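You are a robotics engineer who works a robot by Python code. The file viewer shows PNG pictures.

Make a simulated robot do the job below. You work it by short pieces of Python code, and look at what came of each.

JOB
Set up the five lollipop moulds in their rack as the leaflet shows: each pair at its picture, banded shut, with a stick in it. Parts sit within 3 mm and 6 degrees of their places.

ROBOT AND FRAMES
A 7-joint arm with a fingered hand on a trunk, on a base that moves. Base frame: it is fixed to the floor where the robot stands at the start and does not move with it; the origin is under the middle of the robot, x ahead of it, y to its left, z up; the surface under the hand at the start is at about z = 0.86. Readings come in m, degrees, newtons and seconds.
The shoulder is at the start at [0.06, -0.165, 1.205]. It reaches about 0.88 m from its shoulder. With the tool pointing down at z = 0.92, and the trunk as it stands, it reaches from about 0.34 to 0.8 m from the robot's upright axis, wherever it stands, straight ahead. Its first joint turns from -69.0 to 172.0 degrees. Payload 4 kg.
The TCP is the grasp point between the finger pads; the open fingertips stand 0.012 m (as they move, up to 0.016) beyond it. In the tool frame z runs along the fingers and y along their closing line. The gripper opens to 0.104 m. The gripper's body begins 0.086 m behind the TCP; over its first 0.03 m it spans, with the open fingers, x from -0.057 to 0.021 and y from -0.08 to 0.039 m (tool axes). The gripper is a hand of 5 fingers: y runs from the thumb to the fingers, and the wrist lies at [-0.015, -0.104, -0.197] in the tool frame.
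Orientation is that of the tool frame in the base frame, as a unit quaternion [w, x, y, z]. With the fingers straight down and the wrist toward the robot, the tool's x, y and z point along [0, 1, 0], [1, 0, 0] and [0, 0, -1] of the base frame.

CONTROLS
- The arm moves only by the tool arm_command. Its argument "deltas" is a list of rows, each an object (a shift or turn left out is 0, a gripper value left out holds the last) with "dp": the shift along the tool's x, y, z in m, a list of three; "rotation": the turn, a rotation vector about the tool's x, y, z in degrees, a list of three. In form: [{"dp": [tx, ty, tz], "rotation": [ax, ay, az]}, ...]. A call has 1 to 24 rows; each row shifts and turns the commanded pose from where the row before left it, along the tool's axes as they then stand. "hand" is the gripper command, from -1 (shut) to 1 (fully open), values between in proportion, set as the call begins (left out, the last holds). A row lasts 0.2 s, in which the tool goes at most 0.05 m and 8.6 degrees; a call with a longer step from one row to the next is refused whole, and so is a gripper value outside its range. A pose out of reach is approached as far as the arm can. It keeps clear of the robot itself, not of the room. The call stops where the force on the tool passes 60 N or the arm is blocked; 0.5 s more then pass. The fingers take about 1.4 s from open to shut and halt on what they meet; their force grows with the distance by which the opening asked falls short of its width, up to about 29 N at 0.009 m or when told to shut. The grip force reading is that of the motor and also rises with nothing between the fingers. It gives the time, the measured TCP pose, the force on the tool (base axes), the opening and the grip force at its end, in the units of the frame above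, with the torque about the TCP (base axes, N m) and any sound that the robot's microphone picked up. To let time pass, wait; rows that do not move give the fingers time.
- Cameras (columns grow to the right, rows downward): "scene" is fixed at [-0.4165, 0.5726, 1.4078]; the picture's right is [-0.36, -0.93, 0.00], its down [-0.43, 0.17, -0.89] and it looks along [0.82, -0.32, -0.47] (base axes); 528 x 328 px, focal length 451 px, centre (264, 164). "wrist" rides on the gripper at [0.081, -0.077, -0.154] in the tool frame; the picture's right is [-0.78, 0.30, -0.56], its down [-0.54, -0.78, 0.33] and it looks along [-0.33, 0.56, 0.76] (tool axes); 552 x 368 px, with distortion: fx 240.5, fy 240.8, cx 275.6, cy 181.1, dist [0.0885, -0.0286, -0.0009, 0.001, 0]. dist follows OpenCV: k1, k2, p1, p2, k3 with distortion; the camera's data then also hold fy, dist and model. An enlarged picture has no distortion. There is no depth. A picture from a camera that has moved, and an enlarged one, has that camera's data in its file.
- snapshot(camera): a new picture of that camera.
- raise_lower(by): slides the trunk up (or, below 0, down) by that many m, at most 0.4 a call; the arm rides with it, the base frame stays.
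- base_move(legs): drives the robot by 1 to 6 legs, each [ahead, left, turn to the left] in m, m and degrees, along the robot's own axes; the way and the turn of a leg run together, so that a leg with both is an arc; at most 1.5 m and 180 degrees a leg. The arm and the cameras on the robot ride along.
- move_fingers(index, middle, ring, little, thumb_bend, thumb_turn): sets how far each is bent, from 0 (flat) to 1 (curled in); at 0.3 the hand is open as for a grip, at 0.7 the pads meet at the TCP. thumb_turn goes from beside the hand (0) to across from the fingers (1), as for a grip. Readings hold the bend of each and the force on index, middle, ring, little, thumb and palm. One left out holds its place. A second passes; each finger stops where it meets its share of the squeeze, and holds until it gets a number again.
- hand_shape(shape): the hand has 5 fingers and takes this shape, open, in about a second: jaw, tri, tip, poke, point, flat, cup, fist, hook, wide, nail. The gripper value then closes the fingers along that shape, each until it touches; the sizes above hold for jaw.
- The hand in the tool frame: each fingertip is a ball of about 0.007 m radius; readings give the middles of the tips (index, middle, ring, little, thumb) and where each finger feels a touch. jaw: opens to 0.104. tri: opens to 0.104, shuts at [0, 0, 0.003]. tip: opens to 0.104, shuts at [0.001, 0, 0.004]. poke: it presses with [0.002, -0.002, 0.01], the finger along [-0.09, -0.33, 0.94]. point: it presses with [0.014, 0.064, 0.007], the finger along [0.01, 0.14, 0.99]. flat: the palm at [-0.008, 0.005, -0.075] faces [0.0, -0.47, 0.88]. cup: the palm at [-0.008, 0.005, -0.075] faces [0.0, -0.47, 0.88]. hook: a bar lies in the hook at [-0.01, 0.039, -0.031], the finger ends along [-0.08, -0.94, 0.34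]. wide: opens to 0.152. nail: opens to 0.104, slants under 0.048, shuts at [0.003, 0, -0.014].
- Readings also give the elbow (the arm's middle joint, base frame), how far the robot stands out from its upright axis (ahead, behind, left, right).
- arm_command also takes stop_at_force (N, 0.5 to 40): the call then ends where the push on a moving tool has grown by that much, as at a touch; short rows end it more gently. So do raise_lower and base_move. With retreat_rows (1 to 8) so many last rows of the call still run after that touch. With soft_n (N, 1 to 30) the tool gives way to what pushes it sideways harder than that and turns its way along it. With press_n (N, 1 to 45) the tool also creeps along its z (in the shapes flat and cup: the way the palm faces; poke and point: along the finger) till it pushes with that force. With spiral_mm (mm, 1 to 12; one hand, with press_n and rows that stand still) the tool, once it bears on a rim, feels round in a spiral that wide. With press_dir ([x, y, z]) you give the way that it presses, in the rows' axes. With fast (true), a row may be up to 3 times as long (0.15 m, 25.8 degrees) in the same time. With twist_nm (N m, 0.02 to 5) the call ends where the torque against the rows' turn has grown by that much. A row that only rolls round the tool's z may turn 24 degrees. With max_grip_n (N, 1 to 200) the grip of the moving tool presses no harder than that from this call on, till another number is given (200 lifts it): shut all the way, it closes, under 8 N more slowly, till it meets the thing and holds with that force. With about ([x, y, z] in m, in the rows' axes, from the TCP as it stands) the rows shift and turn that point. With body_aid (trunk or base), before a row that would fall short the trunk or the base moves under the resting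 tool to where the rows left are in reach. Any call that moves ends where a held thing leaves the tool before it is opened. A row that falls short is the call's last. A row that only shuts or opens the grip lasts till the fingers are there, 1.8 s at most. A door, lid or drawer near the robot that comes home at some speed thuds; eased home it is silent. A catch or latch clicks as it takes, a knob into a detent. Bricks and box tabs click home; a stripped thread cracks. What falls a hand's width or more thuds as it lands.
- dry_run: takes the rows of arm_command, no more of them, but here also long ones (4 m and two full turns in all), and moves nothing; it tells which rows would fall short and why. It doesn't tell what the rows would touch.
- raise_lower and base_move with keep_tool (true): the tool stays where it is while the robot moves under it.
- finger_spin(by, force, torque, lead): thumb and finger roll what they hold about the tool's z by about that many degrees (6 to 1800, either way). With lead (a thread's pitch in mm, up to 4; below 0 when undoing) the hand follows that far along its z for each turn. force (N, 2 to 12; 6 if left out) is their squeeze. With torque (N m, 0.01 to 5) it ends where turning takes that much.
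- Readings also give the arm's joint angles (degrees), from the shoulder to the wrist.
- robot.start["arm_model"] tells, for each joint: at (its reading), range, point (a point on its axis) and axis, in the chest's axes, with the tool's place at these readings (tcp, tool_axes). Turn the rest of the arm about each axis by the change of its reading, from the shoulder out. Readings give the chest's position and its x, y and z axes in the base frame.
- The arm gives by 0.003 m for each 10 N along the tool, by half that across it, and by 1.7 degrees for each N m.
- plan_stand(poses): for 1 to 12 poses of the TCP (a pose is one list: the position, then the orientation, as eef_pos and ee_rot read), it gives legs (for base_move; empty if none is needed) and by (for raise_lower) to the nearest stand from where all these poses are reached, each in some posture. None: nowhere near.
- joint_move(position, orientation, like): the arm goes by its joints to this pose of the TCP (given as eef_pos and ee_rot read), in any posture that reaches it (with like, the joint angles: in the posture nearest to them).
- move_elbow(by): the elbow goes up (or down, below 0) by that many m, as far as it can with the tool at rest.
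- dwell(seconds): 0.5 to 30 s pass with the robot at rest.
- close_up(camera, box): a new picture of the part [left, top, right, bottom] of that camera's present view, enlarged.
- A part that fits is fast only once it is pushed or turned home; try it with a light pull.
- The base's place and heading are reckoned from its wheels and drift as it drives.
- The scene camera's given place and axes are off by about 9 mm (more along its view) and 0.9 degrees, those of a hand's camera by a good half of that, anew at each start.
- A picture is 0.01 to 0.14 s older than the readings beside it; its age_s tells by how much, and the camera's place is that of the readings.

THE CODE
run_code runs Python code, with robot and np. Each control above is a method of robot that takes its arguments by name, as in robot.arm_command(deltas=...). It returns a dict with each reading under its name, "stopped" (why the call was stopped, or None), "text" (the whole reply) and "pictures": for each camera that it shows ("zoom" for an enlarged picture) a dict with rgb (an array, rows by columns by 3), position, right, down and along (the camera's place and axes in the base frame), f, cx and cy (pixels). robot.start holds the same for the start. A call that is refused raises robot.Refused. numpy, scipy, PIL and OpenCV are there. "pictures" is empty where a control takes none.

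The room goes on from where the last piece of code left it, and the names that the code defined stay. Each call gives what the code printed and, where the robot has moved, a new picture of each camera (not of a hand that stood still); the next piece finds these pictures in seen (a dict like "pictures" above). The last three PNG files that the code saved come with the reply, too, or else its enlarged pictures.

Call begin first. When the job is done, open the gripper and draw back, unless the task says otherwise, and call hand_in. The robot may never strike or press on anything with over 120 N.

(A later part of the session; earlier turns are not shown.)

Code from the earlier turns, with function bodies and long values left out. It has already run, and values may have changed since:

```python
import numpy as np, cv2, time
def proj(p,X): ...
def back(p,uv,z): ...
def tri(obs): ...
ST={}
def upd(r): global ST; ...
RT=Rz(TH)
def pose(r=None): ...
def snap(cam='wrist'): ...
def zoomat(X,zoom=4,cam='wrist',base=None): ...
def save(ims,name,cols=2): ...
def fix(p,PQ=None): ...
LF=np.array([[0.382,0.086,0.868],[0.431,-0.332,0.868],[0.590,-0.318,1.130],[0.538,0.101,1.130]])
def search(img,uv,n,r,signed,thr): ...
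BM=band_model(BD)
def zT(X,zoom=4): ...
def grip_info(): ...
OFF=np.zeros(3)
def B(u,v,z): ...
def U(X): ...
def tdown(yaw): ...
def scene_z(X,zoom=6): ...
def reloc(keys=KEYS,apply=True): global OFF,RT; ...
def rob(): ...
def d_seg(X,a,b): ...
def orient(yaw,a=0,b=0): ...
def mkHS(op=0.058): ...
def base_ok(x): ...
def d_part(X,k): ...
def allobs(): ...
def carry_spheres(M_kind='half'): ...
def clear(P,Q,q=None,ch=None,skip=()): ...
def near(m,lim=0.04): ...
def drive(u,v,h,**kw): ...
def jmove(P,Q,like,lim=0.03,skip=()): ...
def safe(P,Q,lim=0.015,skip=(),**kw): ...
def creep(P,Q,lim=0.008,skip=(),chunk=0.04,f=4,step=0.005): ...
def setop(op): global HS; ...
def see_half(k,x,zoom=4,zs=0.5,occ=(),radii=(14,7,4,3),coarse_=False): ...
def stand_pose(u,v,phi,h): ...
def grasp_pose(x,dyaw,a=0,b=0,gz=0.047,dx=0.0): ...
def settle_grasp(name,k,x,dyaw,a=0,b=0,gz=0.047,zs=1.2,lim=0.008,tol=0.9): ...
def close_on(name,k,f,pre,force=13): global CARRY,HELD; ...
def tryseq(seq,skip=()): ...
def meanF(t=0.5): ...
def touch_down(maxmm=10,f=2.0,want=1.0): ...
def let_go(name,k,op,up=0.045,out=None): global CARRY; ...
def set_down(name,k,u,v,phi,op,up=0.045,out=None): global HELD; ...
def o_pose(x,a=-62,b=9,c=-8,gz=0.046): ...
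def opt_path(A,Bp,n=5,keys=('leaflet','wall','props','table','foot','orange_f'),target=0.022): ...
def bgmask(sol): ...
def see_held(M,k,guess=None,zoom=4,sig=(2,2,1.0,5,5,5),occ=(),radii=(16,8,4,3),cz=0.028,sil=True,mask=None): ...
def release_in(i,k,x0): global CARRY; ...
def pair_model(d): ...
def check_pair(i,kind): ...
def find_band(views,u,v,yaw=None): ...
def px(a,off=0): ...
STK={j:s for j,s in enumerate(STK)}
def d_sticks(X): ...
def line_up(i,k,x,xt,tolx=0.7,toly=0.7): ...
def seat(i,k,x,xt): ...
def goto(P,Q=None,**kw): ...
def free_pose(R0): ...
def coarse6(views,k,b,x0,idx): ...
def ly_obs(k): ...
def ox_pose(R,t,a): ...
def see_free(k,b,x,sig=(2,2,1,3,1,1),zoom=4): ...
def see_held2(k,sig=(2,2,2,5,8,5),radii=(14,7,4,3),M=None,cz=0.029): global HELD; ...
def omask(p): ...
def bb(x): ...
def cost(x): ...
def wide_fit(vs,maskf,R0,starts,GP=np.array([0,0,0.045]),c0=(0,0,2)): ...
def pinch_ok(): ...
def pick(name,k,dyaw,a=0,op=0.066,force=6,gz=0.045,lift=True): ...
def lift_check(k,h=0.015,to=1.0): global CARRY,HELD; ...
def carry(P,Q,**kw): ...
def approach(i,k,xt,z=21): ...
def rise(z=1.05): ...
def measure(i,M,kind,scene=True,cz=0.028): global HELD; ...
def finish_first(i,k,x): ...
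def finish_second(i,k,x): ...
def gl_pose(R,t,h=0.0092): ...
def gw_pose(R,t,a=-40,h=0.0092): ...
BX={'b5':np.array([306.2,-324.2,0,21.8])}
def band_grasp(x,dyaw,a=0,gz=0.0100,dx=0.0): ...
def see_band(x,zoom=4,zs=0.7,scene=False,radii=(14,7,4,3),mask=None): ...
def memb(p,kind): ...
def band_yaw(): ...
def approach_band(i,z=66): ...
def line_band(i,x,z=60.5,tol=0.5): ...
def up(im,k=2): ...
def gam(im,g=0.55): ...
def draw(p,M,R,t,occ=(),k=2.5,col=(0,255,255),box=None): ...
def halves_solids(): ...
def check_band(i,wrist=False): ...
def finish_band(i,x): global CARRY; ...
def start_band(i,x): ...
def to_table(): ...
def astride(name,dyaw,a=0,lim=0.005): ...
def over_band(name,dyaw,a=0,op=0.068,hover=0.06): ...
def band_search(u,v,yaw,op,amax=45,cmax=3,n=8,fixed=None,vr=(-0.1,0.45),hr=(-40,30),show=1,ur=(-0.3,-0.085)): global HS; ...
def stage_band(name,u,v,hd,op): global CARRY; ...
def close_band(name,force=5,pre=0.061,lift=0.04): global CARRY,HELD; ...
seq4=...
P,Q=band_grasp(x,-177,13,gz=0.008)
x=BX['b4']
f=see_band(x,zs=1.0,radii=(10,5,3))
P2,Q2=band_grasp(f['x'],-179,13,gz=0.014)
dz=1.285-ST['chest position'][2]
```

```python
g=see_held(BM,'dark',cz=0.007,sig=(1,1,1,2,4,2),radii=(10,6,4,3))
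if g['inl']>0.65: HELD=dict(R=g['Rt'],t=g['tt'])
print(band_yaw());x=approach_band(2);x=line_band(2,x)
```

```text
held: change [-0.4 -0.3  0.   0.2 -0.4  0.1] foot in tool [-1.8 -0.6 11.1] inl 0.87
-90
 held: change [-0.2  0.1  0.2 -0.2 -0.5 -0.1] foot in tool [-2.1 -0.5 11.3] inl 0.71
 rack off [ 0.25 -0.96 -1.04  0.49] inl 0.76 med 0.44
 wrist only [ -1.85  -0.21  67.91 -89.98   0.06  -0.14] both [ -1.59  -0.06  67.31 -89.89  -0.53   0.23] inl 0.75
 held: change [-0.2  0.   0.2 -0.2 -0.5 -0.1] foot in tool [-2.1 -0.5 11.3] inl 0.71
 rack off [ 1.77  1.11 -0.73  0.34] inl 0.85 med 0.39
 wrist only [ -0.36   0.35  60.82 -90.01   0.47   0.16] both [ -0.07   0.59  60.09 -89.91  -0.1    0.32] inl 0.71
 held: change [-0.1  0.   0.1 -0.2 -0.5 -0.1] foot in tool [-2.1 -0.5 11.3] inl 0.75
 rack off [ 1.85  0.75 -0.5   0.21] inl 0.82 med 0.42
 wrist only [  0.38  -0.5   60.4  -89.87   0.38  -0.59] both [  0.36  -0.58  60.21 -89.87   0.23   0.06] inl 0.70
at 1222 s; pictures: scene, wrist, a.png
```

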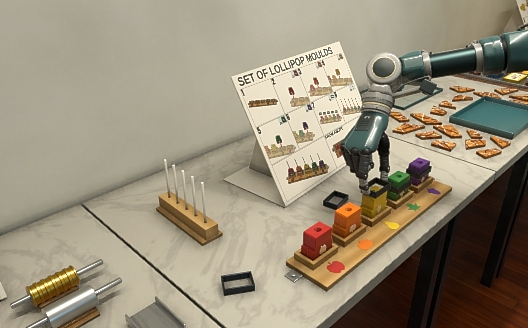

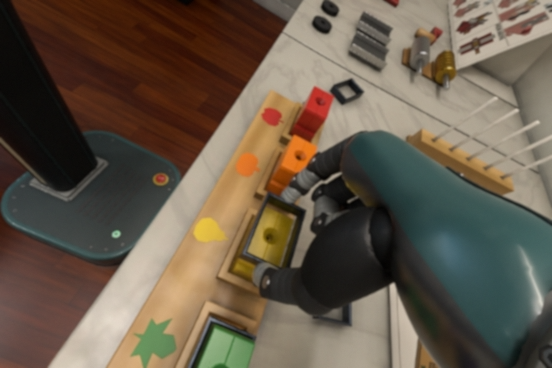

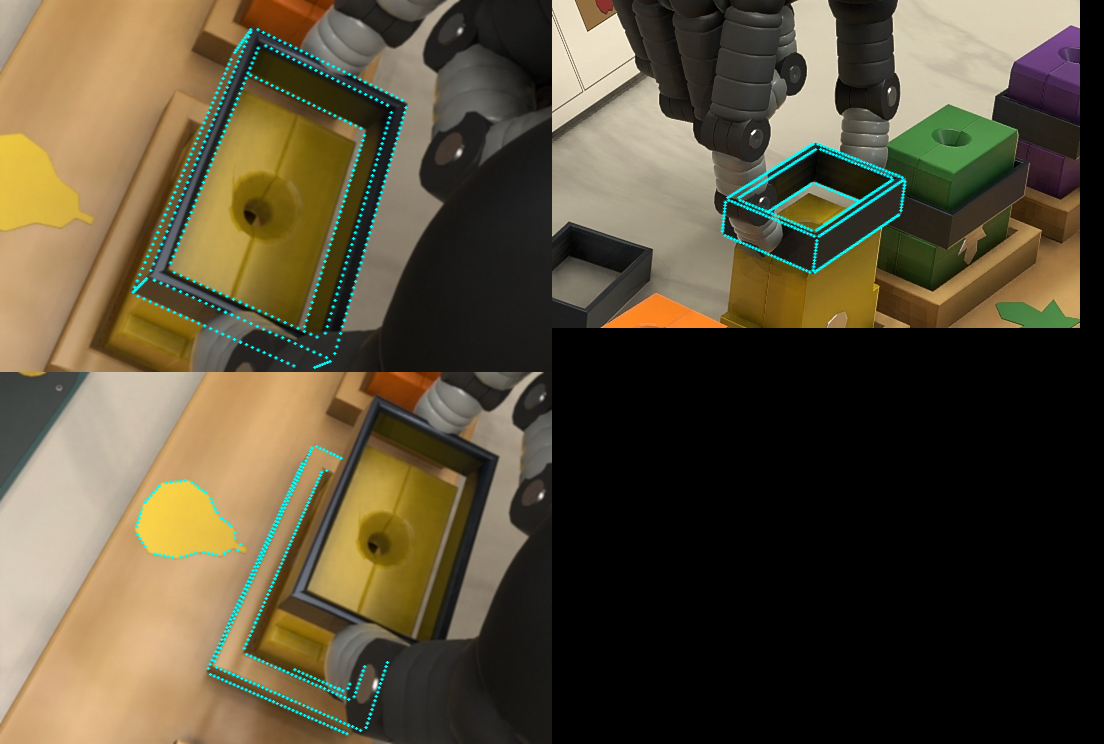

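```python
x=start_band(2,x);f=finish_band(2,x)
```

```text
F [ 0.21 -0.24 -0.33]
 held: change [-0.6  0.3  0.6 -0.3 -1.9  0.1] foot in tool [-3.  -0.2 11.8] inl 0.65
 held: change [-0.4  0.1  0.2 -0.1 -1.7  0.1] foot in tool [-2.7 -0.4 11.4] inl 0.62
 rack off [ 1.43  0.92 -0.59  0.33] inl 0.84 med 0.40
 wrist only [ -0.08   0.54  54.27 -89.91  -0.24  -0.71] both [  0.07   0.75  53.63 -89.62   0.13  -0.7 ] inl 0.68
 F [-0.29  0.55 -0.48]
STOPPED stopped in row 6: the force on the tool changed by as much as was asked; the commanded pose now lies on the row's line, as far along as the tool got
[ 0.35 -0.19  1.54]
 open 0.0485 grip 4.9 ff [4.9, 0.1, 0.1, 0.0, 5.3, 0.0] tips [[-0.1, 30.6, 4.4], [-7.9, -3.4, -56.9], [-1.0, -33.1, 2.7]] F [0.6, -0.2, 1.2]
 held: change [ 0.6 -0.1  0.3 -0.6  1.9 -0.1] foot in tool [-1.1 -0.5 11.6] inl 0.60
 rack off [ 1.49 -0.22 -0.99  0.31] inl 0.68 med 0.45
 wrist only [  0.49  -0.67  29.88 -89.82  -0.01  -0.17] both [  0.6   -0.68  29.78 -89.77  -0.33  -0.37] inl 0.54
 band 2 [ 0.08 -0.77 30.31 90.12  0.89  0.76] inl 0.80
at 1234 s; pictures: scene, wrist, a.png
```

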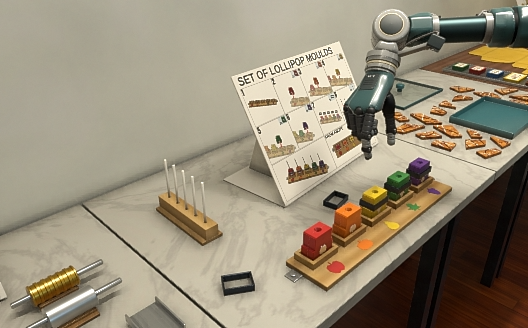

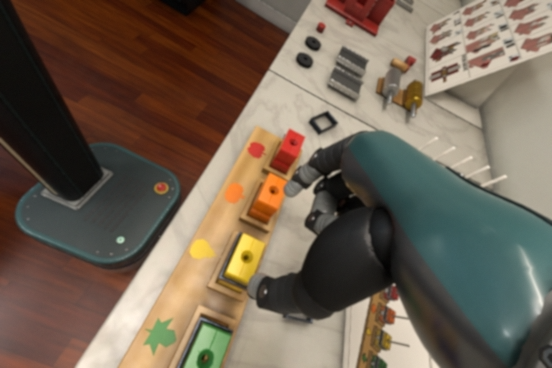

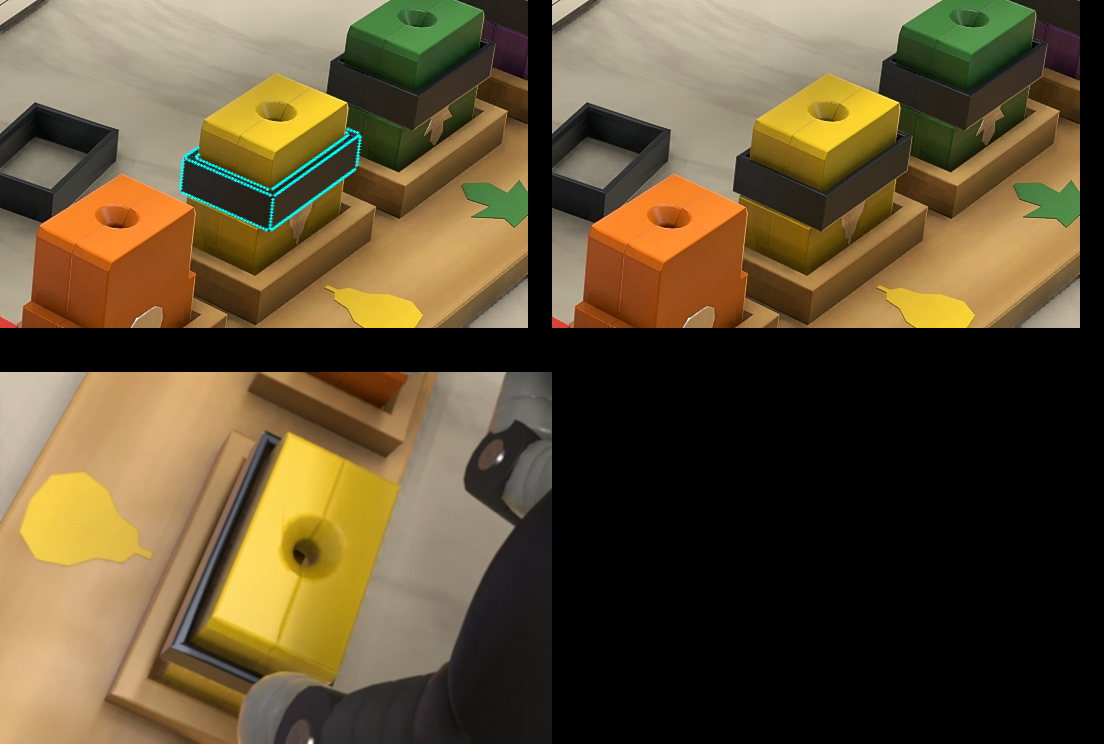

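```python
print(BX['b2']);safe(B(0.3,-0.01,1.0),tdown(100))
f=over_band('b2',0);to_table();g=close_band('b2')
rise(1.0);x=approach_band(1);x=line_band(1,x)
```

```text
[328.8035 -10.1181 863.2719 101.0735]
 band seen [328.6 -10.3 862.4 101.3] inl 0.70
 crept to [ 0.3298 -0.0103  0.88  ] q [64.4, 44.5, -83.9, 70.5, 115.2, -66.6, -88.1] {}
 band seen [330.   -9.7 862.6 101.3] inl 0.58
 err tool [-0.3  0.6  0.4]
STOPPED stopped in row 9: the force on the tool changed by as much as was asked; the commanded pose now lies on the row's line, as far along as the tool got
 tips above table [5.5 5.2] True
 band seen [328.7  -9.7 862.6 101.2] inl 0.57
 open 0.0488 grip 5.4 ff [5.1, 0.0, 0.0, 0.1, 5.0, 0.1] tips [[-0.4, 29.6, 4.2], [-7.7, -3.9, -51.8], [0.1, -33.4, 2.9]] F [0.7, -0.2, 1.2]
 touch [[0.0, 0.0259, 0.0041], None, None, None, [0.0003, -0.0273, 0.0027]]
 held: change [ 0.3 -1.5  0.8 -1.2 -2.  -0.6] foot in tool [-0.6 -0.2 11.9] inl 0.70
 open 0.0483 grip 5.1 ff [4.7, 0.0, 0.1, 0.1, 4.8, 0.0] tips [[-0.4, 31.3, 3.5], [-7.1, -3.0, -57.2], [0.1, -33.4, 2.9]] F [-0.5, -0.4, 0.0]
 held: change [-0.7  0.2  0.3  0.5 -0.6  0.4] foot in tool [-1.4 -0.1 12.2] inl 0.81
[[-0.199 -0.979 -0.042]
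 [ 0.98  -0.198 -0.02 ]
 [ 0.011 -0.045  0.999]]
 held: change [-0.1 -0.1  0.1 -0.1 -0.1 -0.1] foot in tool [-1.5 -0.1 12.3] inl 0.79
 rack off [-0.45  0.07 -0.82  0.49] inl 0.93 med 0.30
 wrist only [-0.85 -0.95 65.66 89.69  0.28 -0.12] both [-1.13 -1.4  66.52 89.5   0.69  0.02] inl 0.69
 held: change [-0.5 -0.1 -0.1  0.1 -0.4 -1.6] foot in tool [-2.1 -0.2 12.2] inl 0.79
 rack off [ 1.04  0.87 -0.33  0.21] inl 0.92 med 0.32
 wrist only [ 1.15 -0.64 60.03 91.77 -0.56  0.11] both [ 0.99 -0.95 60.43 91.66 -0.41  0.36] inl 0.66
 held: change [ 0.5  0.1  0.1 -0.   0.5  1.2] foot in tool [-1.5 -0.1 12.4] inl 0.77
 rack off [ 1.11  0.87 -0.04  0.28] inl 0.92 med 0.33
 wrist only [ 0.23 -0.68 59.42 89.53 -0.42 -0.33] both [ 0.07 -0.94 59.83 89.38 -0.27 -0.06] inl 0.64
 held: change [ 0.1 -0.  -0.   0.   0.   0.1] foot in tool [-1.4 -0.1 12.3] inl 0.77
 rack off [ 1.17 -0.01  0.28  0.32] inl 0.93 med 0.37
 wrist only [-0.36  0.31 59.94 89.98  0.57 -0.26] both [-0.66 -0.09 60.51 89.85  0.81 -0.04] inl 0.66
 held: change [ 0. -0. -0.  0. -0.  0.] foot in tool [-1.4 -0.2 12.3] inl 0.77
 rack off [-0.62 -0.83 -0.25  0.15] inl 0.91 med 0.33
 wrist only [ 0.63 -0.2  60.11 90.26 -0.41 -0.38] both [ 0.41 -0.55 60.64 90.13 -0.23 -0.11] inl 0.66
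at 1257 s; pictures: scene, wrist, a.png
```

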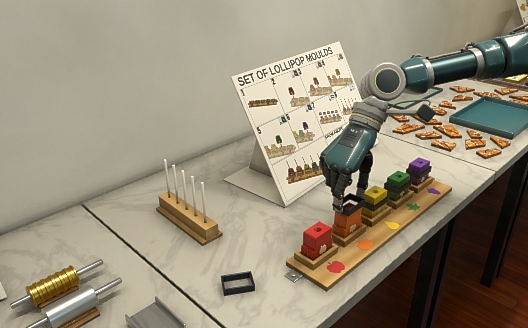

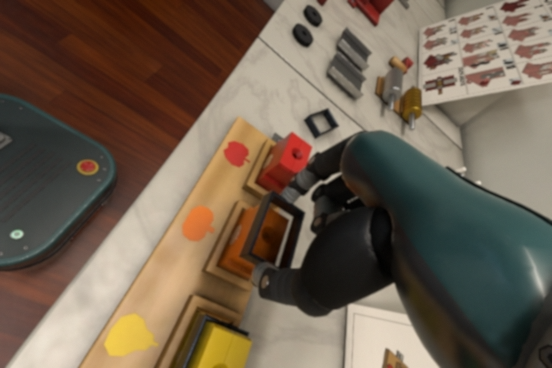

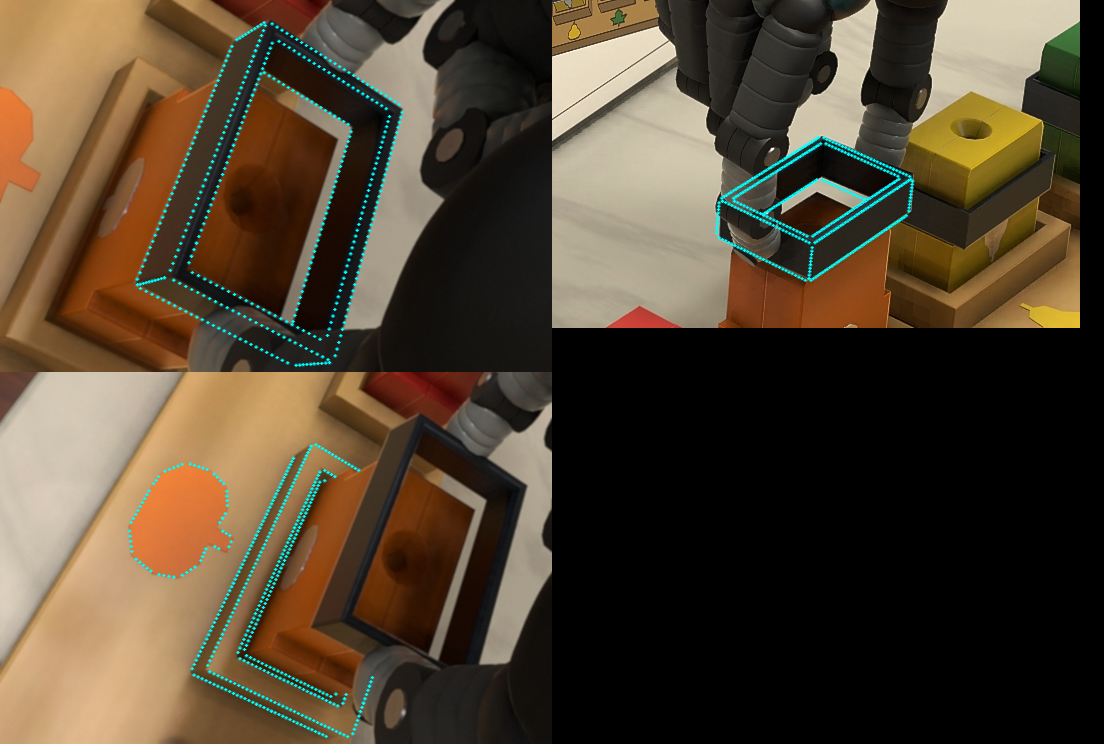

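```python
x=start_band(1,x);f=finish_band(1,x)
```

```text
F [ 0.44  0.77 -0.47]
 held: change [ 0.1  0.4 -0.2 -1.  -0.4 -0.2] foot in tool [-1.4  0.5 12.1] inl 0.73
 held: change [-0.   0.2 -0.1  0.  -0.4  0.3] foot in tool [-1.5  0.  12.2] inl 0.68
 rack off [1.47 0.64 0.16 0.3 ] inl 0.88 med 0.40
 wrist only [-0.3  -0.8  52.09 90.7  -0.11 -0.1 ] both [-0.29 -0.98 52.55 90.28 -0.29  0.37] inl 0.68
 F [ 0.07  0.01 -0.42]
STOPPED stopped in row 8: the force on the tool changed by as much as was asked; the commanded pose now lies on the row's line, as far along as the tool got
[-0.2  -0.61  0.22]
 open 0.0485 grip 4.7 ff [4.6, 0.0, 0.1, 0.0, 5.0, 0.0] tips [[0.1, 30.3, 3.7], [-7.1, -3.0, -57.2], [-1.7, -34.4, 3.7]] F [0.8, -0.1, 0.7]
 held: change [-0.2 -0.4  0.  -0.3 -2.6 -0.2] foot in tool [-2.2 -0.5 12.3] inl 0.77
 rack off [-0.31 -0.12  0.64  0.23] inl 0.82 med 0.32
 wrist only [ 0.4   0.24 28.51 90.75 -2.76 -0.68] both [ 0.22 -0.31 29.62 90.6  -3.08 -0.23] inl 0.72
 band 1 [-0.25 -0.81 29.5  91.25  1.73 -0.77] inl 0.83
at 1270 s; pictures: scene, wrist, a.png
```

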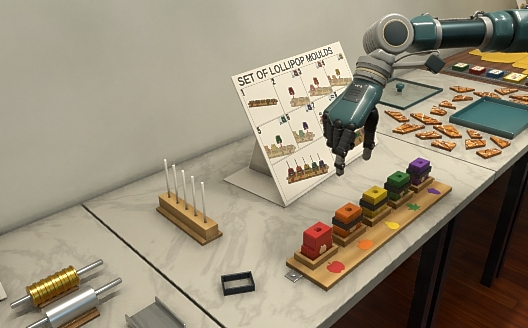

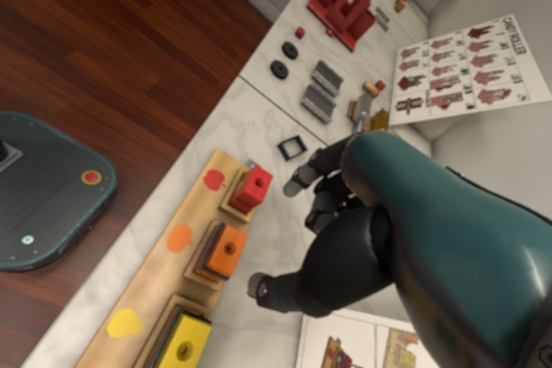

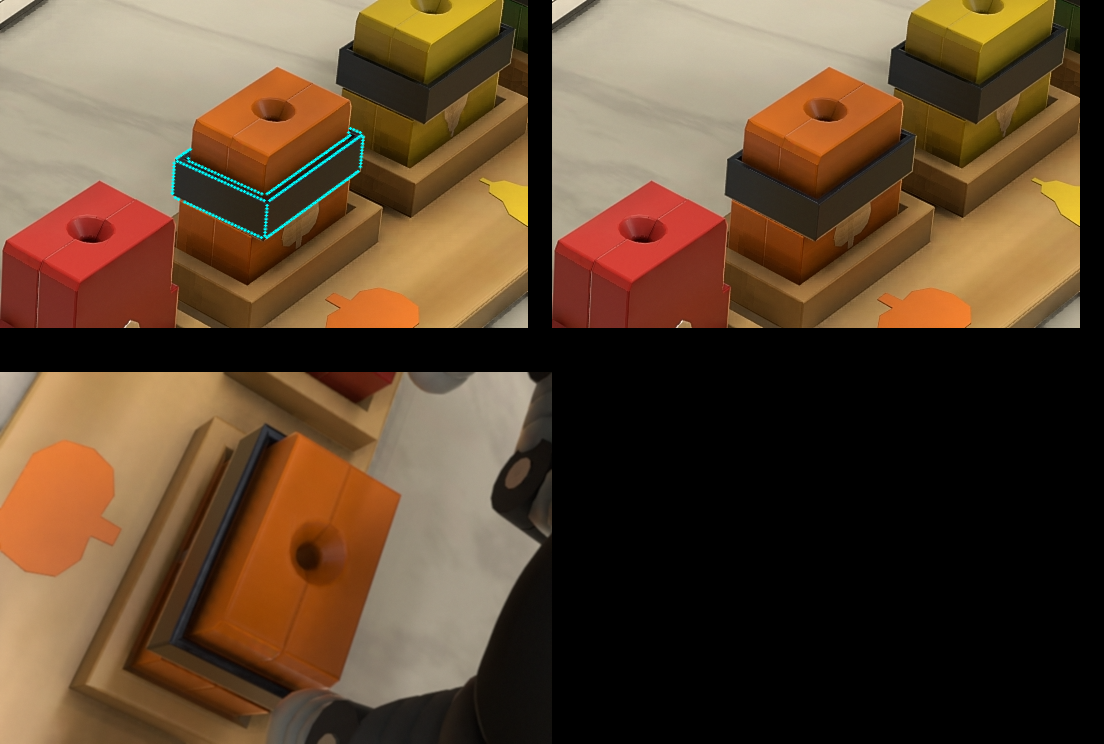

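```python
print(BX['b3']);safe(B(0.27,0.3,1.02),tdown(62))
f=over_band('b3',0);to_table();g=close_band('b3')
rise(1.0);x=approach_band(0);x=line_band(0,x)
```

```text
[278.4029 314.1484 863.1385  59.2802]
 band seen [277.9 315.9 864.   59.7] inl 0.56
 crept to [0.2777 0.3171 0.8793] q [66.0, 16.2, -95.7, 90.1, 50.5, -44.0, 26.3] {}
 band seen [277.5 317.1 862.8  59.5] inl 0.53
 err tool [ 0.1 -0.1 -0.5]
STOPPED stopped in row 9: the force on the tool changed by as much as was asked; the commanded pose now lies on the row's line, as far along as the tool got
 tips above table [5.9 6.1] True
 band seen [276.8 316.8 864.   59.5] inl 0.53
 open 0.0494 grip 4.8 ff [3.6, 0.1, 0.1, 0.1, 3.6, 0.0] tips [[0.2, 30.4, 4.2], [-8.5, -4.8, -49.5], [0.3, -34.1, 3.1]] F [-0.4, -0.9, 0.3]
 touch [[0.0003, 0.0246, 0.0034], None, None, None, [0.0005, -0.0283, 0.0028]]
 held: change [-0.5 -1.2  0.7 -0.4 -1.9 -0. ] foot in tool [-0.7 -0.8 11.5] inl 0.63
 open 0.0464 grip 4.9 ff [4.5, 0.0, 0.0, 0.1, 4.5, 0.0] tips [[0.2, 30.4, 4.2], [-9.0, -3.7, -57.3], [-1.2, -32.9, 3.0]] F [0.2, -0.6, -0.4]
 held: change [-0.6 -0.3  0.5 -0.  -1.  -1.1] foot in tool [-1.5 -1.  12. ] inl 0.81
[[ 0.491 -0.87  -0.048]
 [ 0.871  0.49   0.018]
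 [ 0.008 -0.051  0.999]]
 held: change [ 0.4 -0.1  0.4 -0.5  0.2  0.1] foot in tool [-1.  -1.  12.4] inl 0.77
 rack off [ 0.06  0.25 -0.18  0.3 ] inl 0.87 med 0.29
 wrist only [ 0.26  0.4  66.5  89.41  0.37 -0.06] both [-0.02  0.03 66.92 89.33  0.6   0.1 ] inl 0.65
 held: change [0.1 0.2 0.  0.2 0.2 0.4] foot in tool [-0.9 -0.8 12.4] inl 0.77
 rack off [ 1.09 -0.19 -0.22  0.41] inl 0.85 med 0.28
 wrist only [-0.06 -0.71 59.42 90.13 -0.21 -0.08] both [-0.3  -1.1  59.97 90.01 -0.06  0.18] inl 0.61
 held: change [-0.  0.  0.  0. -0.  0.] foot in tool [-0.9 -0.8 12.4] inl 0.77
 rack off [0.87 1.29 0.36 0.25] inl 0.85 med 0.29
 wrist only [ 0.42 -0.65 59.41 90.16 -0.03 -0.19] both [ 0.25 -0.96 59.73 90.03  0.05  0.13] inl 0.62
at 1291 s; pictures: scene, wrist, a.png
```

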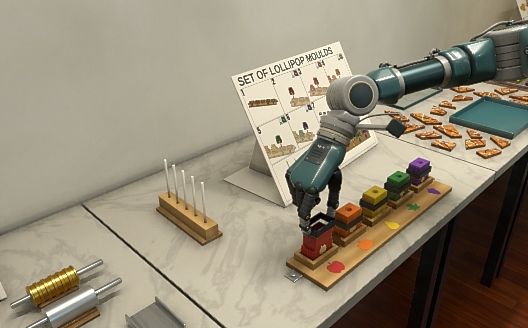

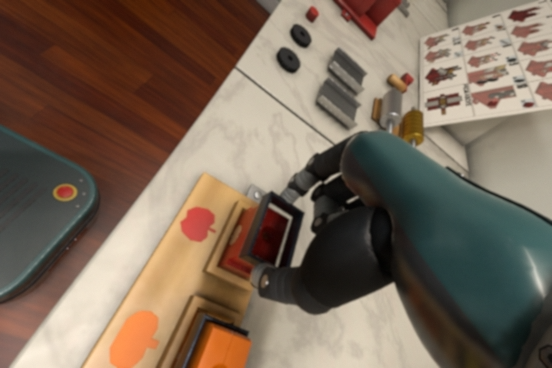

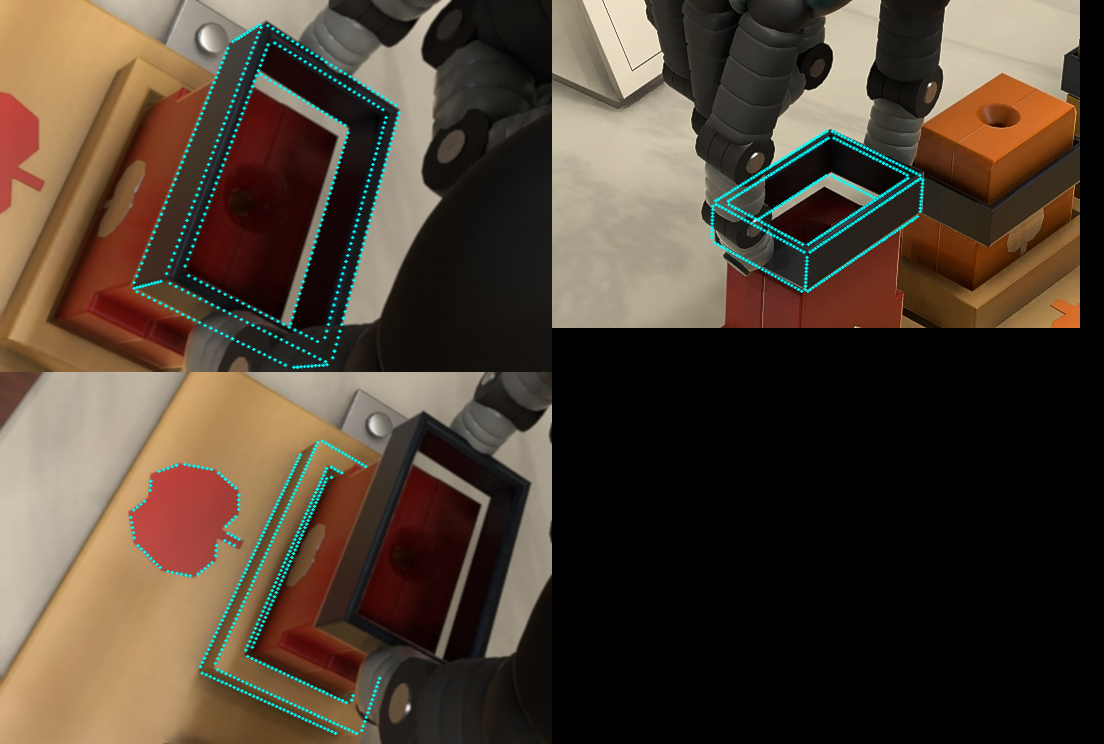

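```python
x=start_band(0,x);f=finish_band(0,x)
```

```text
F [-0.01 -0.28 -0.27]
 held: change [-0.   0.1  0.1 -0.2 -0.1 -0. ] foot in tool [-1.  -0.6 12.5] inl 0.74
 held: change [-0.   0.1  0.  -0.2 -0.1 -0. ] foot in tool [-1.  -0.7 12.4] inl 0.75
 rack off [-0.42 -0.04  0.38  0.16] inl 0.85 med 0.33
 wrist only [ 0.77 -0.02 53.45 90.14 -0.09 -0.37] both [ 0.53 -0.35 53.84 90.05 -0.02 -0.13] inl 0.62
 F [0.47 0.13 0.05]
STOPPED stopped in row 8: the force on the tool changed by as much as was asked; the commanded pose now lies on the row's line, as far along as the tool got
[-0.15 -0.05 -0.14]
 open 0.0476 grip 5.1 ff [4.8, 0.0, 0.1, 0.0, 4.6, 0.0] tips [[0.2, 30.4, 4.2], [-9.0, -3.7, -57.3], [0.3, -33.7, 3.5]] F [-0.3, 0.3, 0.8]
 held: change [-0.2 -0.1 -0.  -0.6 -2.3  0.2] foot in tool [-1.6 -0.6 12.4] inl 0.63
 rack off [ 0.16 -0.98 -0.1   0.38] inl 0.81 med 0.27
 wrist only [-0.3   0.43 27.24 90.62 -0.19 -0.36] both [-0.01 -0.06 28.52 90.33 -0.2  -0.38] inl 0.50
 band 0 [-0.76 -1.37 29.68 89.99  1.83 -0.18] inl 0.82
at 1304 s; pictures: scene, wrist, a.png
```

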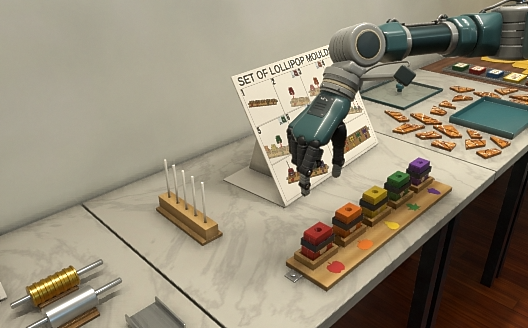

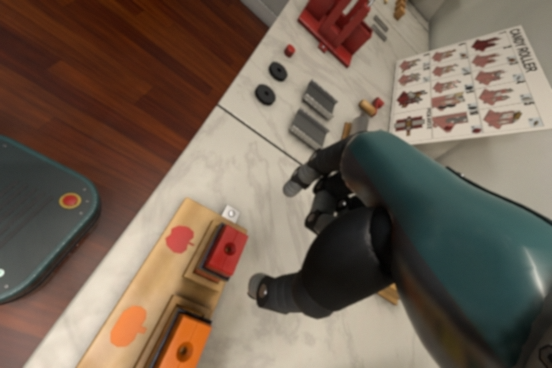

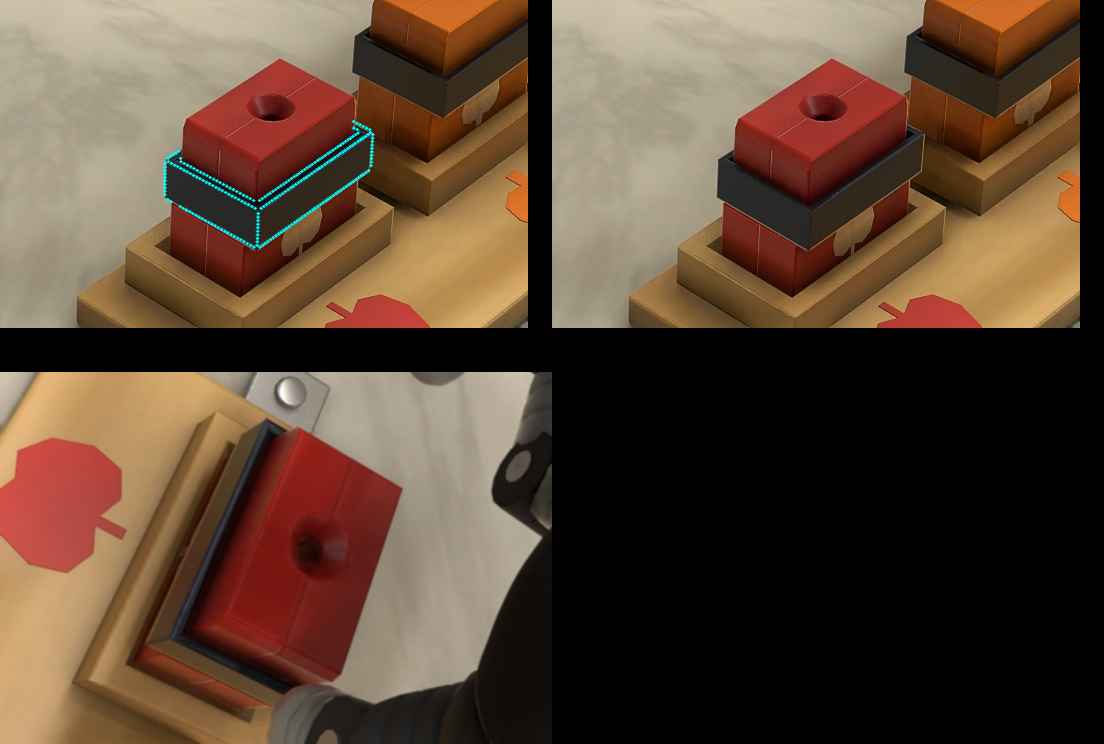

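```python
safe(B(0.25,0.25,1.08),tdown(60))
print(STK)
safe(B(0.2,-0.02,1.12),tdown(10))
p=fix(snap());ims=[]
for X,zm in((B(0.43,-0.02,0.925),4),(B(0.475,-0.25,0.985),5),(B(0.45,-0.22,0.92),4)):
    ims.append(zoomat(X,zm,base=p)['rgb'])
ims.append(scene_z(B(0.49,0.272,0.94),4)['rgb']);save(ims,'a.png')
```

```text
{0: array([0.4278, 0.2725, 0.9872]), 1: array([0.4597, 0.272 , 0.9864]), 2: array([0.4921, 0.2717, 0.9855]), 3: array([0.5237, 0.2716, 0.9859]), 4: array([0.555 , 0.2719, 0.9872])}
at 1307 s; pictures: scene, wrist, a.png
```

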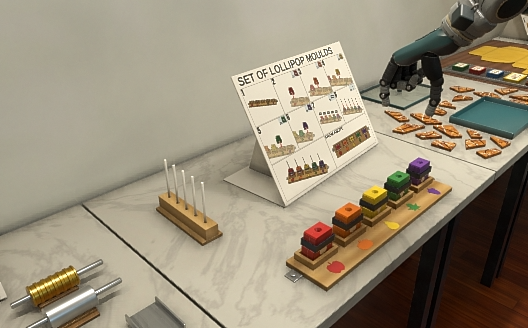

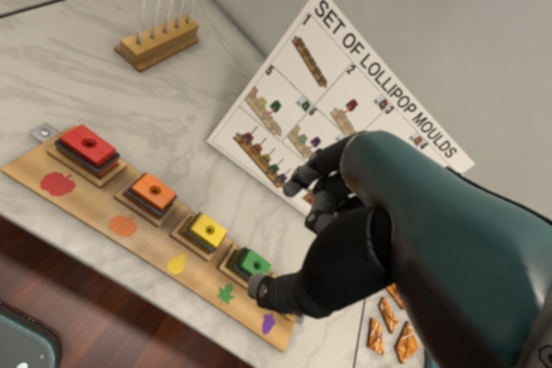

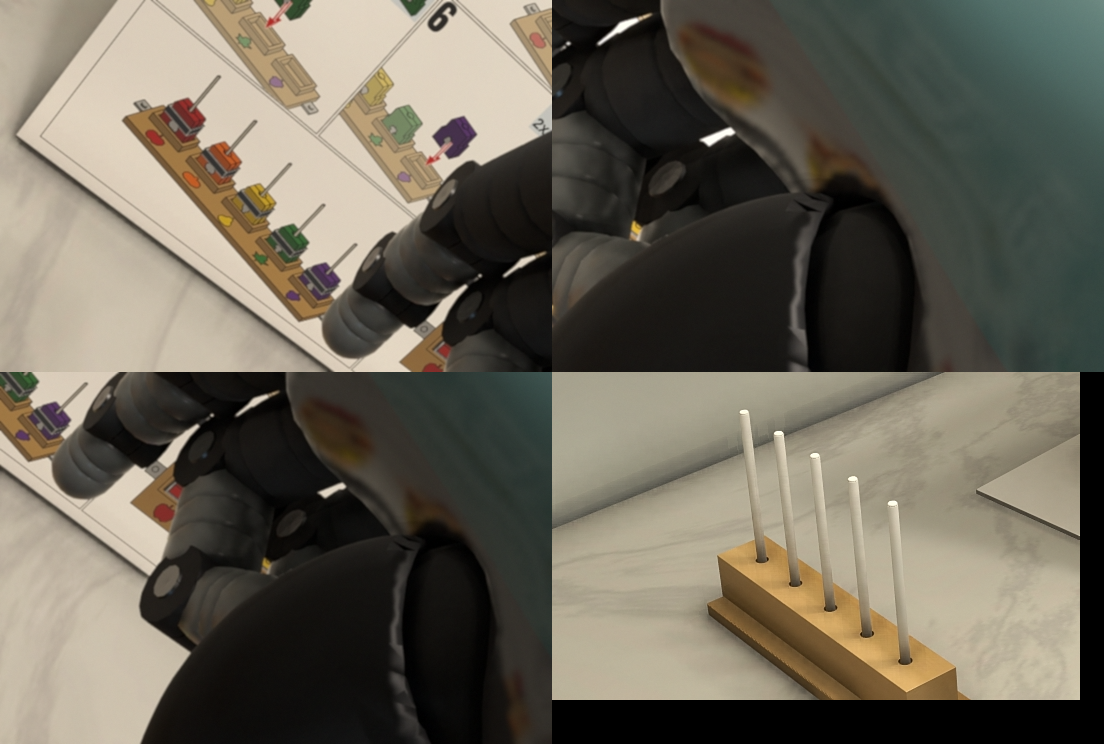

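```python
print(LF)
def rectify(p,s0,s1,t0,t1,W=900):
    c=[B(*l) for l in LF]
    # LF corners: find order
    A=np.array(LF);bot=A[np.argsort(A[:,2])[:2]];top=A[np.argsort(A[:,2])[2:]]
    bl,br=bot[np.argsort(-bot[:,1])];tl,tr=top[np.argsort(-top[:,1])]
    w=np.linalg.norm(br-bl)*(s1-s0);h=np.linalg.norm(tl-bl)*(t1-t0);H=int(W*h/w)
    s,t=np.meshgrid(np.linspace(s0,s1,W),np.linspace(t1,t0,H));X=(bl*(1-s[...,None])+br*s[...,None])*(1-t[...,None])+(tl*(1-s[...,None])+tr*s[...,None])*t[...,None]
    Xb=X.reshape(-1,3)@RT.T+OFF;uv=proj(p,Xb).reshape(H,W,2).astype(np.float32)
    return cv2.remap(p['rgb'],uv[...,0],uv[...,1],cv2.INTER_CUBIC)
z1=fix(zoomat(B(0.425,-0.01,0.92),5.5,base=p));z2=scene_z(B(0.42,-0.01,0.92),6);z3=scene_z(B(0.475,-0.22,0.98),6)
save([rectify(z1,0.03,0.5,0.03,0.36),rectify(z2,0.03,0.5,0.03,0.36)],'a.png',1);save([up(z3['rgb'],2)],'b.png')
```

```text
[[ 0.382  0.086  0.868]
 [ 0.431 -0.332  0.868]
 [ 0.59  -0.318  1.13 ]
 [ 0.538  0.101  1.13 ]]
at 1307 s; pictures: a.png, b.png
```

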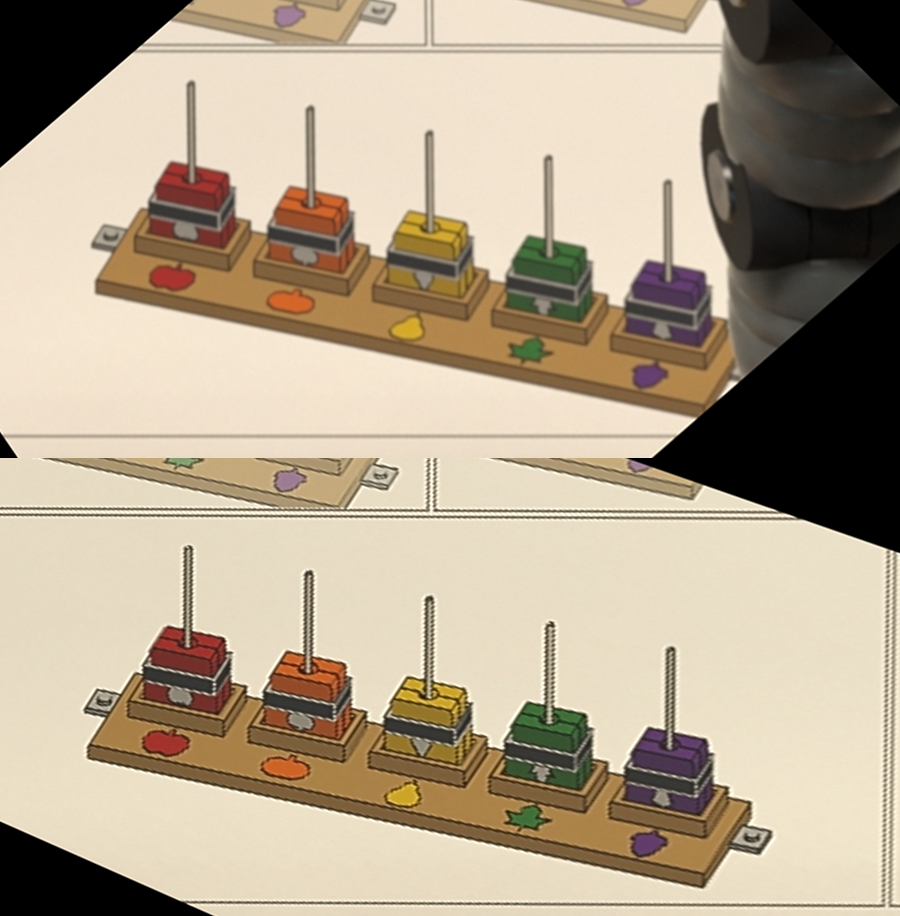

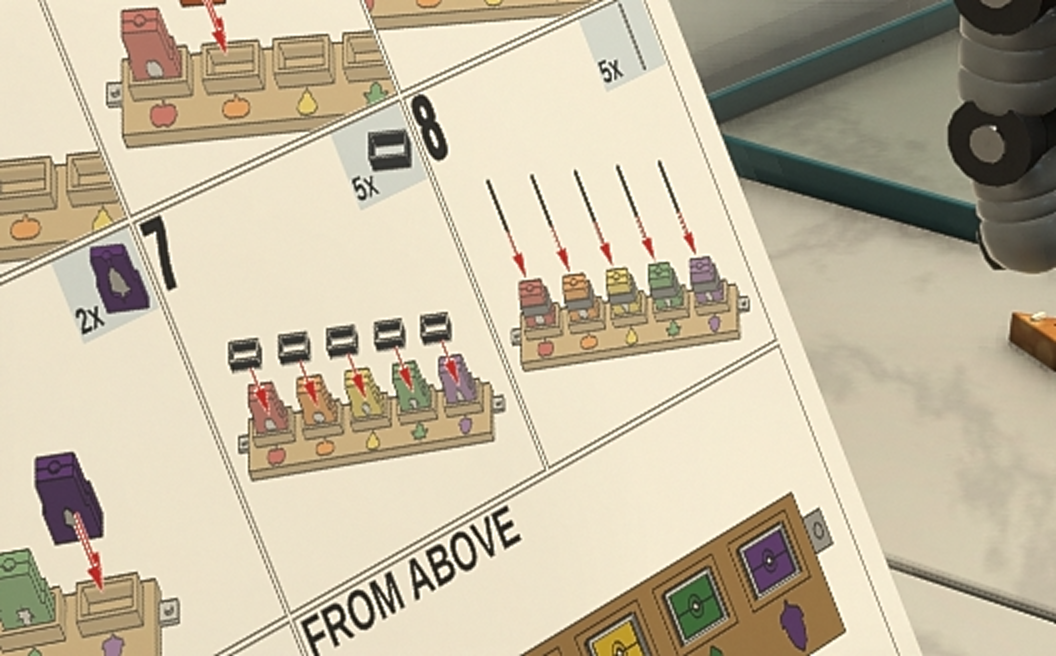

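```python
setop(0.026)
safe(B(0.33,0.22,1.09),tdown(60))
s=STK[0];tryseq([(B(s[0],s[1],1.01),tdown(60)),(B(s[0],s[1],0.977),tdown(60))],skip=('sticks',))
for j in(2,4): s_=STK[j];tryseq([(B(s_[0],s_[1],1.11),tdown(50)),(B(s_[0],s_[1],0.977),tdown(50))],skip=('sticks',))
safe(B(s[0],s[1],1.008),tdown(60),lim=0.005,step=0.02)
w=zT(B(s[0],s[1],0.95),3);sc_=scene_z(B(s[0],s[1],0.95),5);grip_info()
for p_ in(w,sc_):
    im=p_['rgb'].copy()
    for X in(B(*s),B(s[0],s[1],0.899)): cv2.drawMarker(im,tuple(int(round(a)) for a in proj(p_,X)),(255,0,0),cv2.MARKER_CROSS,7,1)
    p_['ov']=im
save([w['ov'],sc_['ov'],w['rgb']],'a.png')
```

```text
[0.428 0.272 1.01 ] True [ 78.  14. -83.  67.  84. -52.  -9.] {}
[0.428 0.272 0.977] True [ 76.  13. -84.  65.  83. -50. -11.] {}
[0.492 0.272 1.11 ] True [ 88.   6. -80.  49.  87. -60.  -8.] {}
[0.492 0.272 0.977] True [ 77.   4. -82.  45.  83. -49. -12.] {}
[0.555 0.272 1.11 ] False [ 91. -14. -74.   4.  96. -62. -37.] {}
[0.555 0.272 0.977] False [ 78.  -2. -87.  29.  98. -47. -26.] {}
 open 0.0248 grip 0.1 ff [0.0, 0.0, 0.0, 0.0, 0.0, 0.0] tips [[-0.2, 20.3, 4.2], [-9.2, -3.7, -46.6], [0.1, -21.3, 2.5]] F [-0.4, 1.0, -0.1]
at 1312 s; pictures: scene, wrist, a.png
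```

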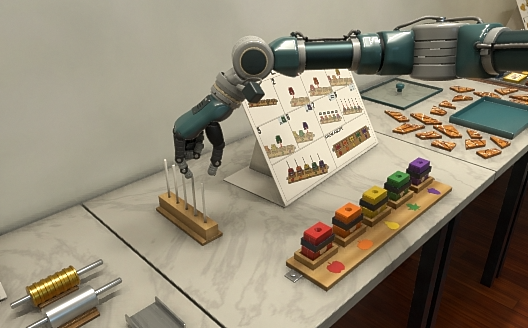

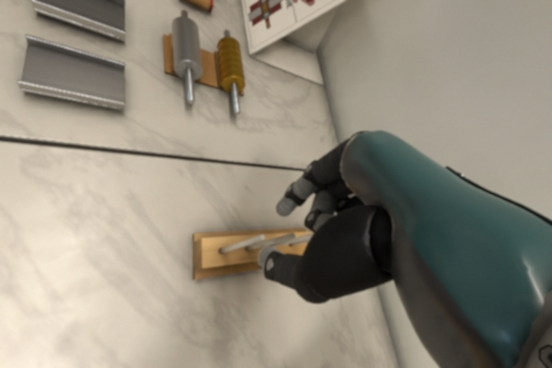

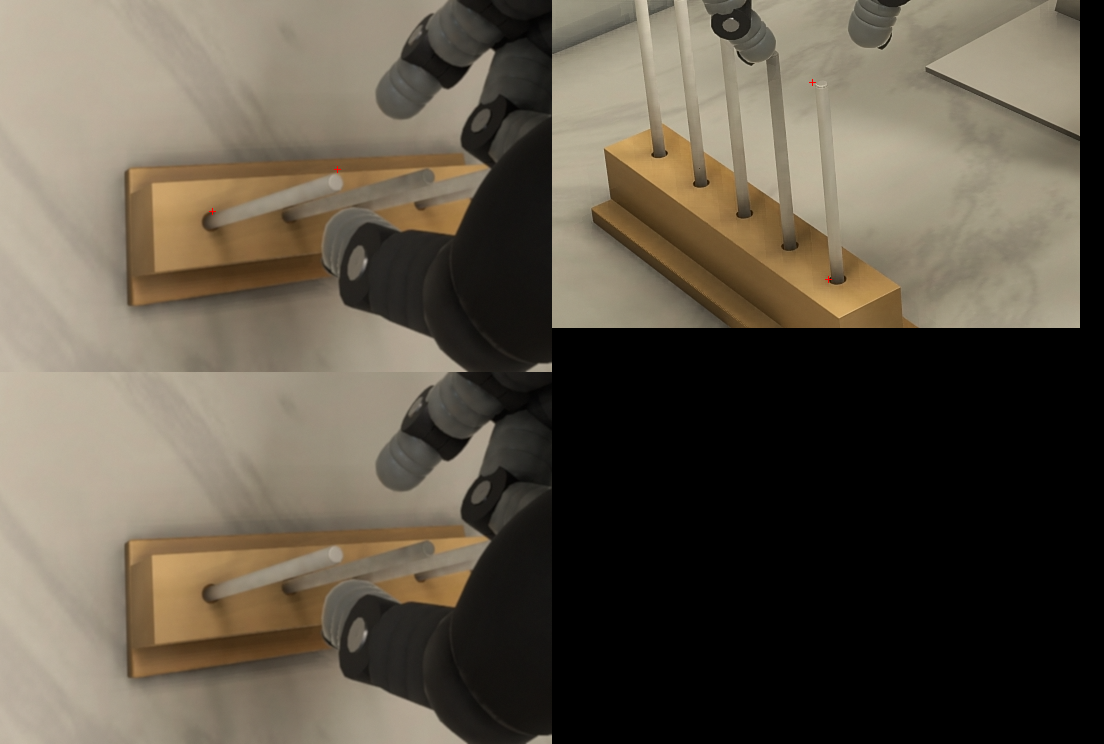

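```python
SR=0.0028
def stick_geo(p,T,D,r,s0,s1,top=True,L=None,n=40):
    # points on the outline of a cylinder: T top centre, D unit axis pointing down the stick
    O=p['position'];s=np.linspace(s0,s1,n);X=T+s[:,None]*D;N=np.cross(D,X-O);N/=np.linalg.norm(N,axis=1)[:,None]
    P=[X+r*N,X-r*N];Nn=[N,-N]
    for on,C,full in((top,T,True),(L is not None,T+(L or 0)*D,False)):
        if not on: continue
        e1=np.cross(D,C-O);e1/=np.linalg.norm(e1);e2=np.cross(D,e1);e2*=np.sign(e2@(C-O))     # e2: away from the camera
        a=np.radians(np.linspace(15,165,12));sg=1 if full else -1
        if (C-O)@D<0: sg=-sg
        n_=np.cos(a)[:,None]*e1+sg*np.sin(a)[:,None]*e2;P.append(C+r*n_);Nn.append(n_)
    return np.vstack(P),np.vstack(Nn)
def stick_fit(views,build,x0,sig,spans,top=True,radii=(10,6,4,3),vnoise=0.0003,thr=3,L=None,tops=None):
    x0=np.array(x0,float);sig=np.array(sig,float);n=len(x0);nv=len(views);y=np.zeros(n+3*nv);imgs=[memb(p,None) for p in views]
    tops=tops or [top]*nv
    def vw(y,j): q=dict(views[j]);q['position']=q['position']+y[n+3*j:n+3*j+3]*vnoise;return q
    def geo(y,j):
        T,D,r,L_=build(x0+y[:n]*sig);p=vw(y,j);X,N=stick_geo(p,T,D,r,*spans[j],top=tops[j],L=L_);return p,X,N,D
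    for r in radii:
        ob=[]
        for j in range(nv):
            p,X,N,D=geo(y,j);uv=proj(p,X);tg=np.cross(N,D);side=np.arange(len(X))<80;tg[side]=D
            t2=proj(p,X+1e-4*tg)-uv;t2/=np.linalg.norm(t2,axis=1)[:,None];nn=np.c_[t2[:,1],-t2[:,0]]
            H,W=p['rgb'].shape[:2];ins=(uv[:,0]>4)&(uv[:,0]<W-5)&(uv[:,1]>4)&(uv[:,1]<H-5)
            off,ok=search(imgs[j],uv,nn,r,False,thr);ob.append((ok&ins,uv+off[:,None]*nn,nn,ins.sum()))
        def pix(y): return np.concatenate([((proj(*geo(y,j)[:2])-b[1])*b[2]).sum(1)[b[0]] for j,b in enumerate(ob)])
        c=max(0.7,r/3.5)
        for it in range(8):
            e=pix(y);J=np.stack([(pix(y+1e-3*d)-e)/1e-3 for d in np.eye(len(y))],1);w=1/(1+(e/c)**2)/(c*c*2)
            Hh=J.T@(J*w[:,None])+np.eye(len(y));dy=-np.linalg.solve(Hh,J.T@(w*e)+y);y=y+dy
            if np.abs(dy).max()<1e-3: break
    e=pix(y);ims=[]
    for j in range(nv):
        p,X,N,D=geo(y,j);im=p['rgb'].copy()
        for a in proj(p,X)[::2]: cv2.circle(im,(int(round(a[0]*8)),int(round(a[1]*8))),6,(255,0,0),-1,cv2.LINE_AA,3)
        ims.append(im)
    x=x0+y[:n]*sig;T,D,r,L_=build(x)
    return dict(x=x,T=T,D=D,r=r,L=L_,inl=float((np.abs(e)<1.2).sum()/sum(b[3] for b in ob)),ims=ims,dv=y[n:].reshape(-1,3)*vnoise*1000,sd=np.sqrt(np.diag(np.linalg.inv(Hh)))[:n]*sig)
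def standing(x):
    D=RT@np.array([-np.radians(x[3]),-np.radians(x[4]),-1.0]);return B(*(x[:3]/1000)),D/np.linalg.norm(D),x[5]/1000,None
T0=tri([w,sc_],[np.array([335,181.5]),np.array([269,85.])]) if False else None
```

```text
at 1312 s; pictures: none, as the robot has not moved
```

```python
X,e=tri([(w,np.array([335,181.5])),(sc_,np.array([269,85.]))]);print(U(X),e,U(back(w,np.array([335,181.5]),0.9865)),U(back(sc_,np.array([269,85.]),0.9865)))
Xh,e=tri([(w,np.array([211,222.])),(sc_,np.array([285.5,280.]))]);print(U(Xh),e)
f=stick_fit([w,sc_],standing,np.r_[U(X)*1000,0,0,2.8],[2,2,2,1,1,0.4],[(0.001,0.075),(0.001,0.075)],radii=(5,4,3),vnoise=0.0005);print(f['x'],f['sd'],f['inl'],f['dv']);save([up(i) for i in f['ims']],'a.png',1)
```

```text
[0.4277 0.2693 0.985 ] [np.float64(0.0004847627543616956), np.float64(0.00048476275436159843)] [0.4273 0.2694 0.9865] [0.4249 0.2707 0.9865]
[0.4278 0.2686 0.8968] [np.float64(0.00036098600403879934), np.float64(0.00036098600403874806)]
[427.9458 269.1868 984.0177  -0.0156   0.2288   2.4682] [0.6558 0.4058 0.7099 0.2248 0.0914 0.034 ] 0.9510869565217391 [[-0.3147 -0.4258 -0.2934]
 [ 0.2992  0.4241  0.3557]]
at 1312 s; pictures: a.png
```

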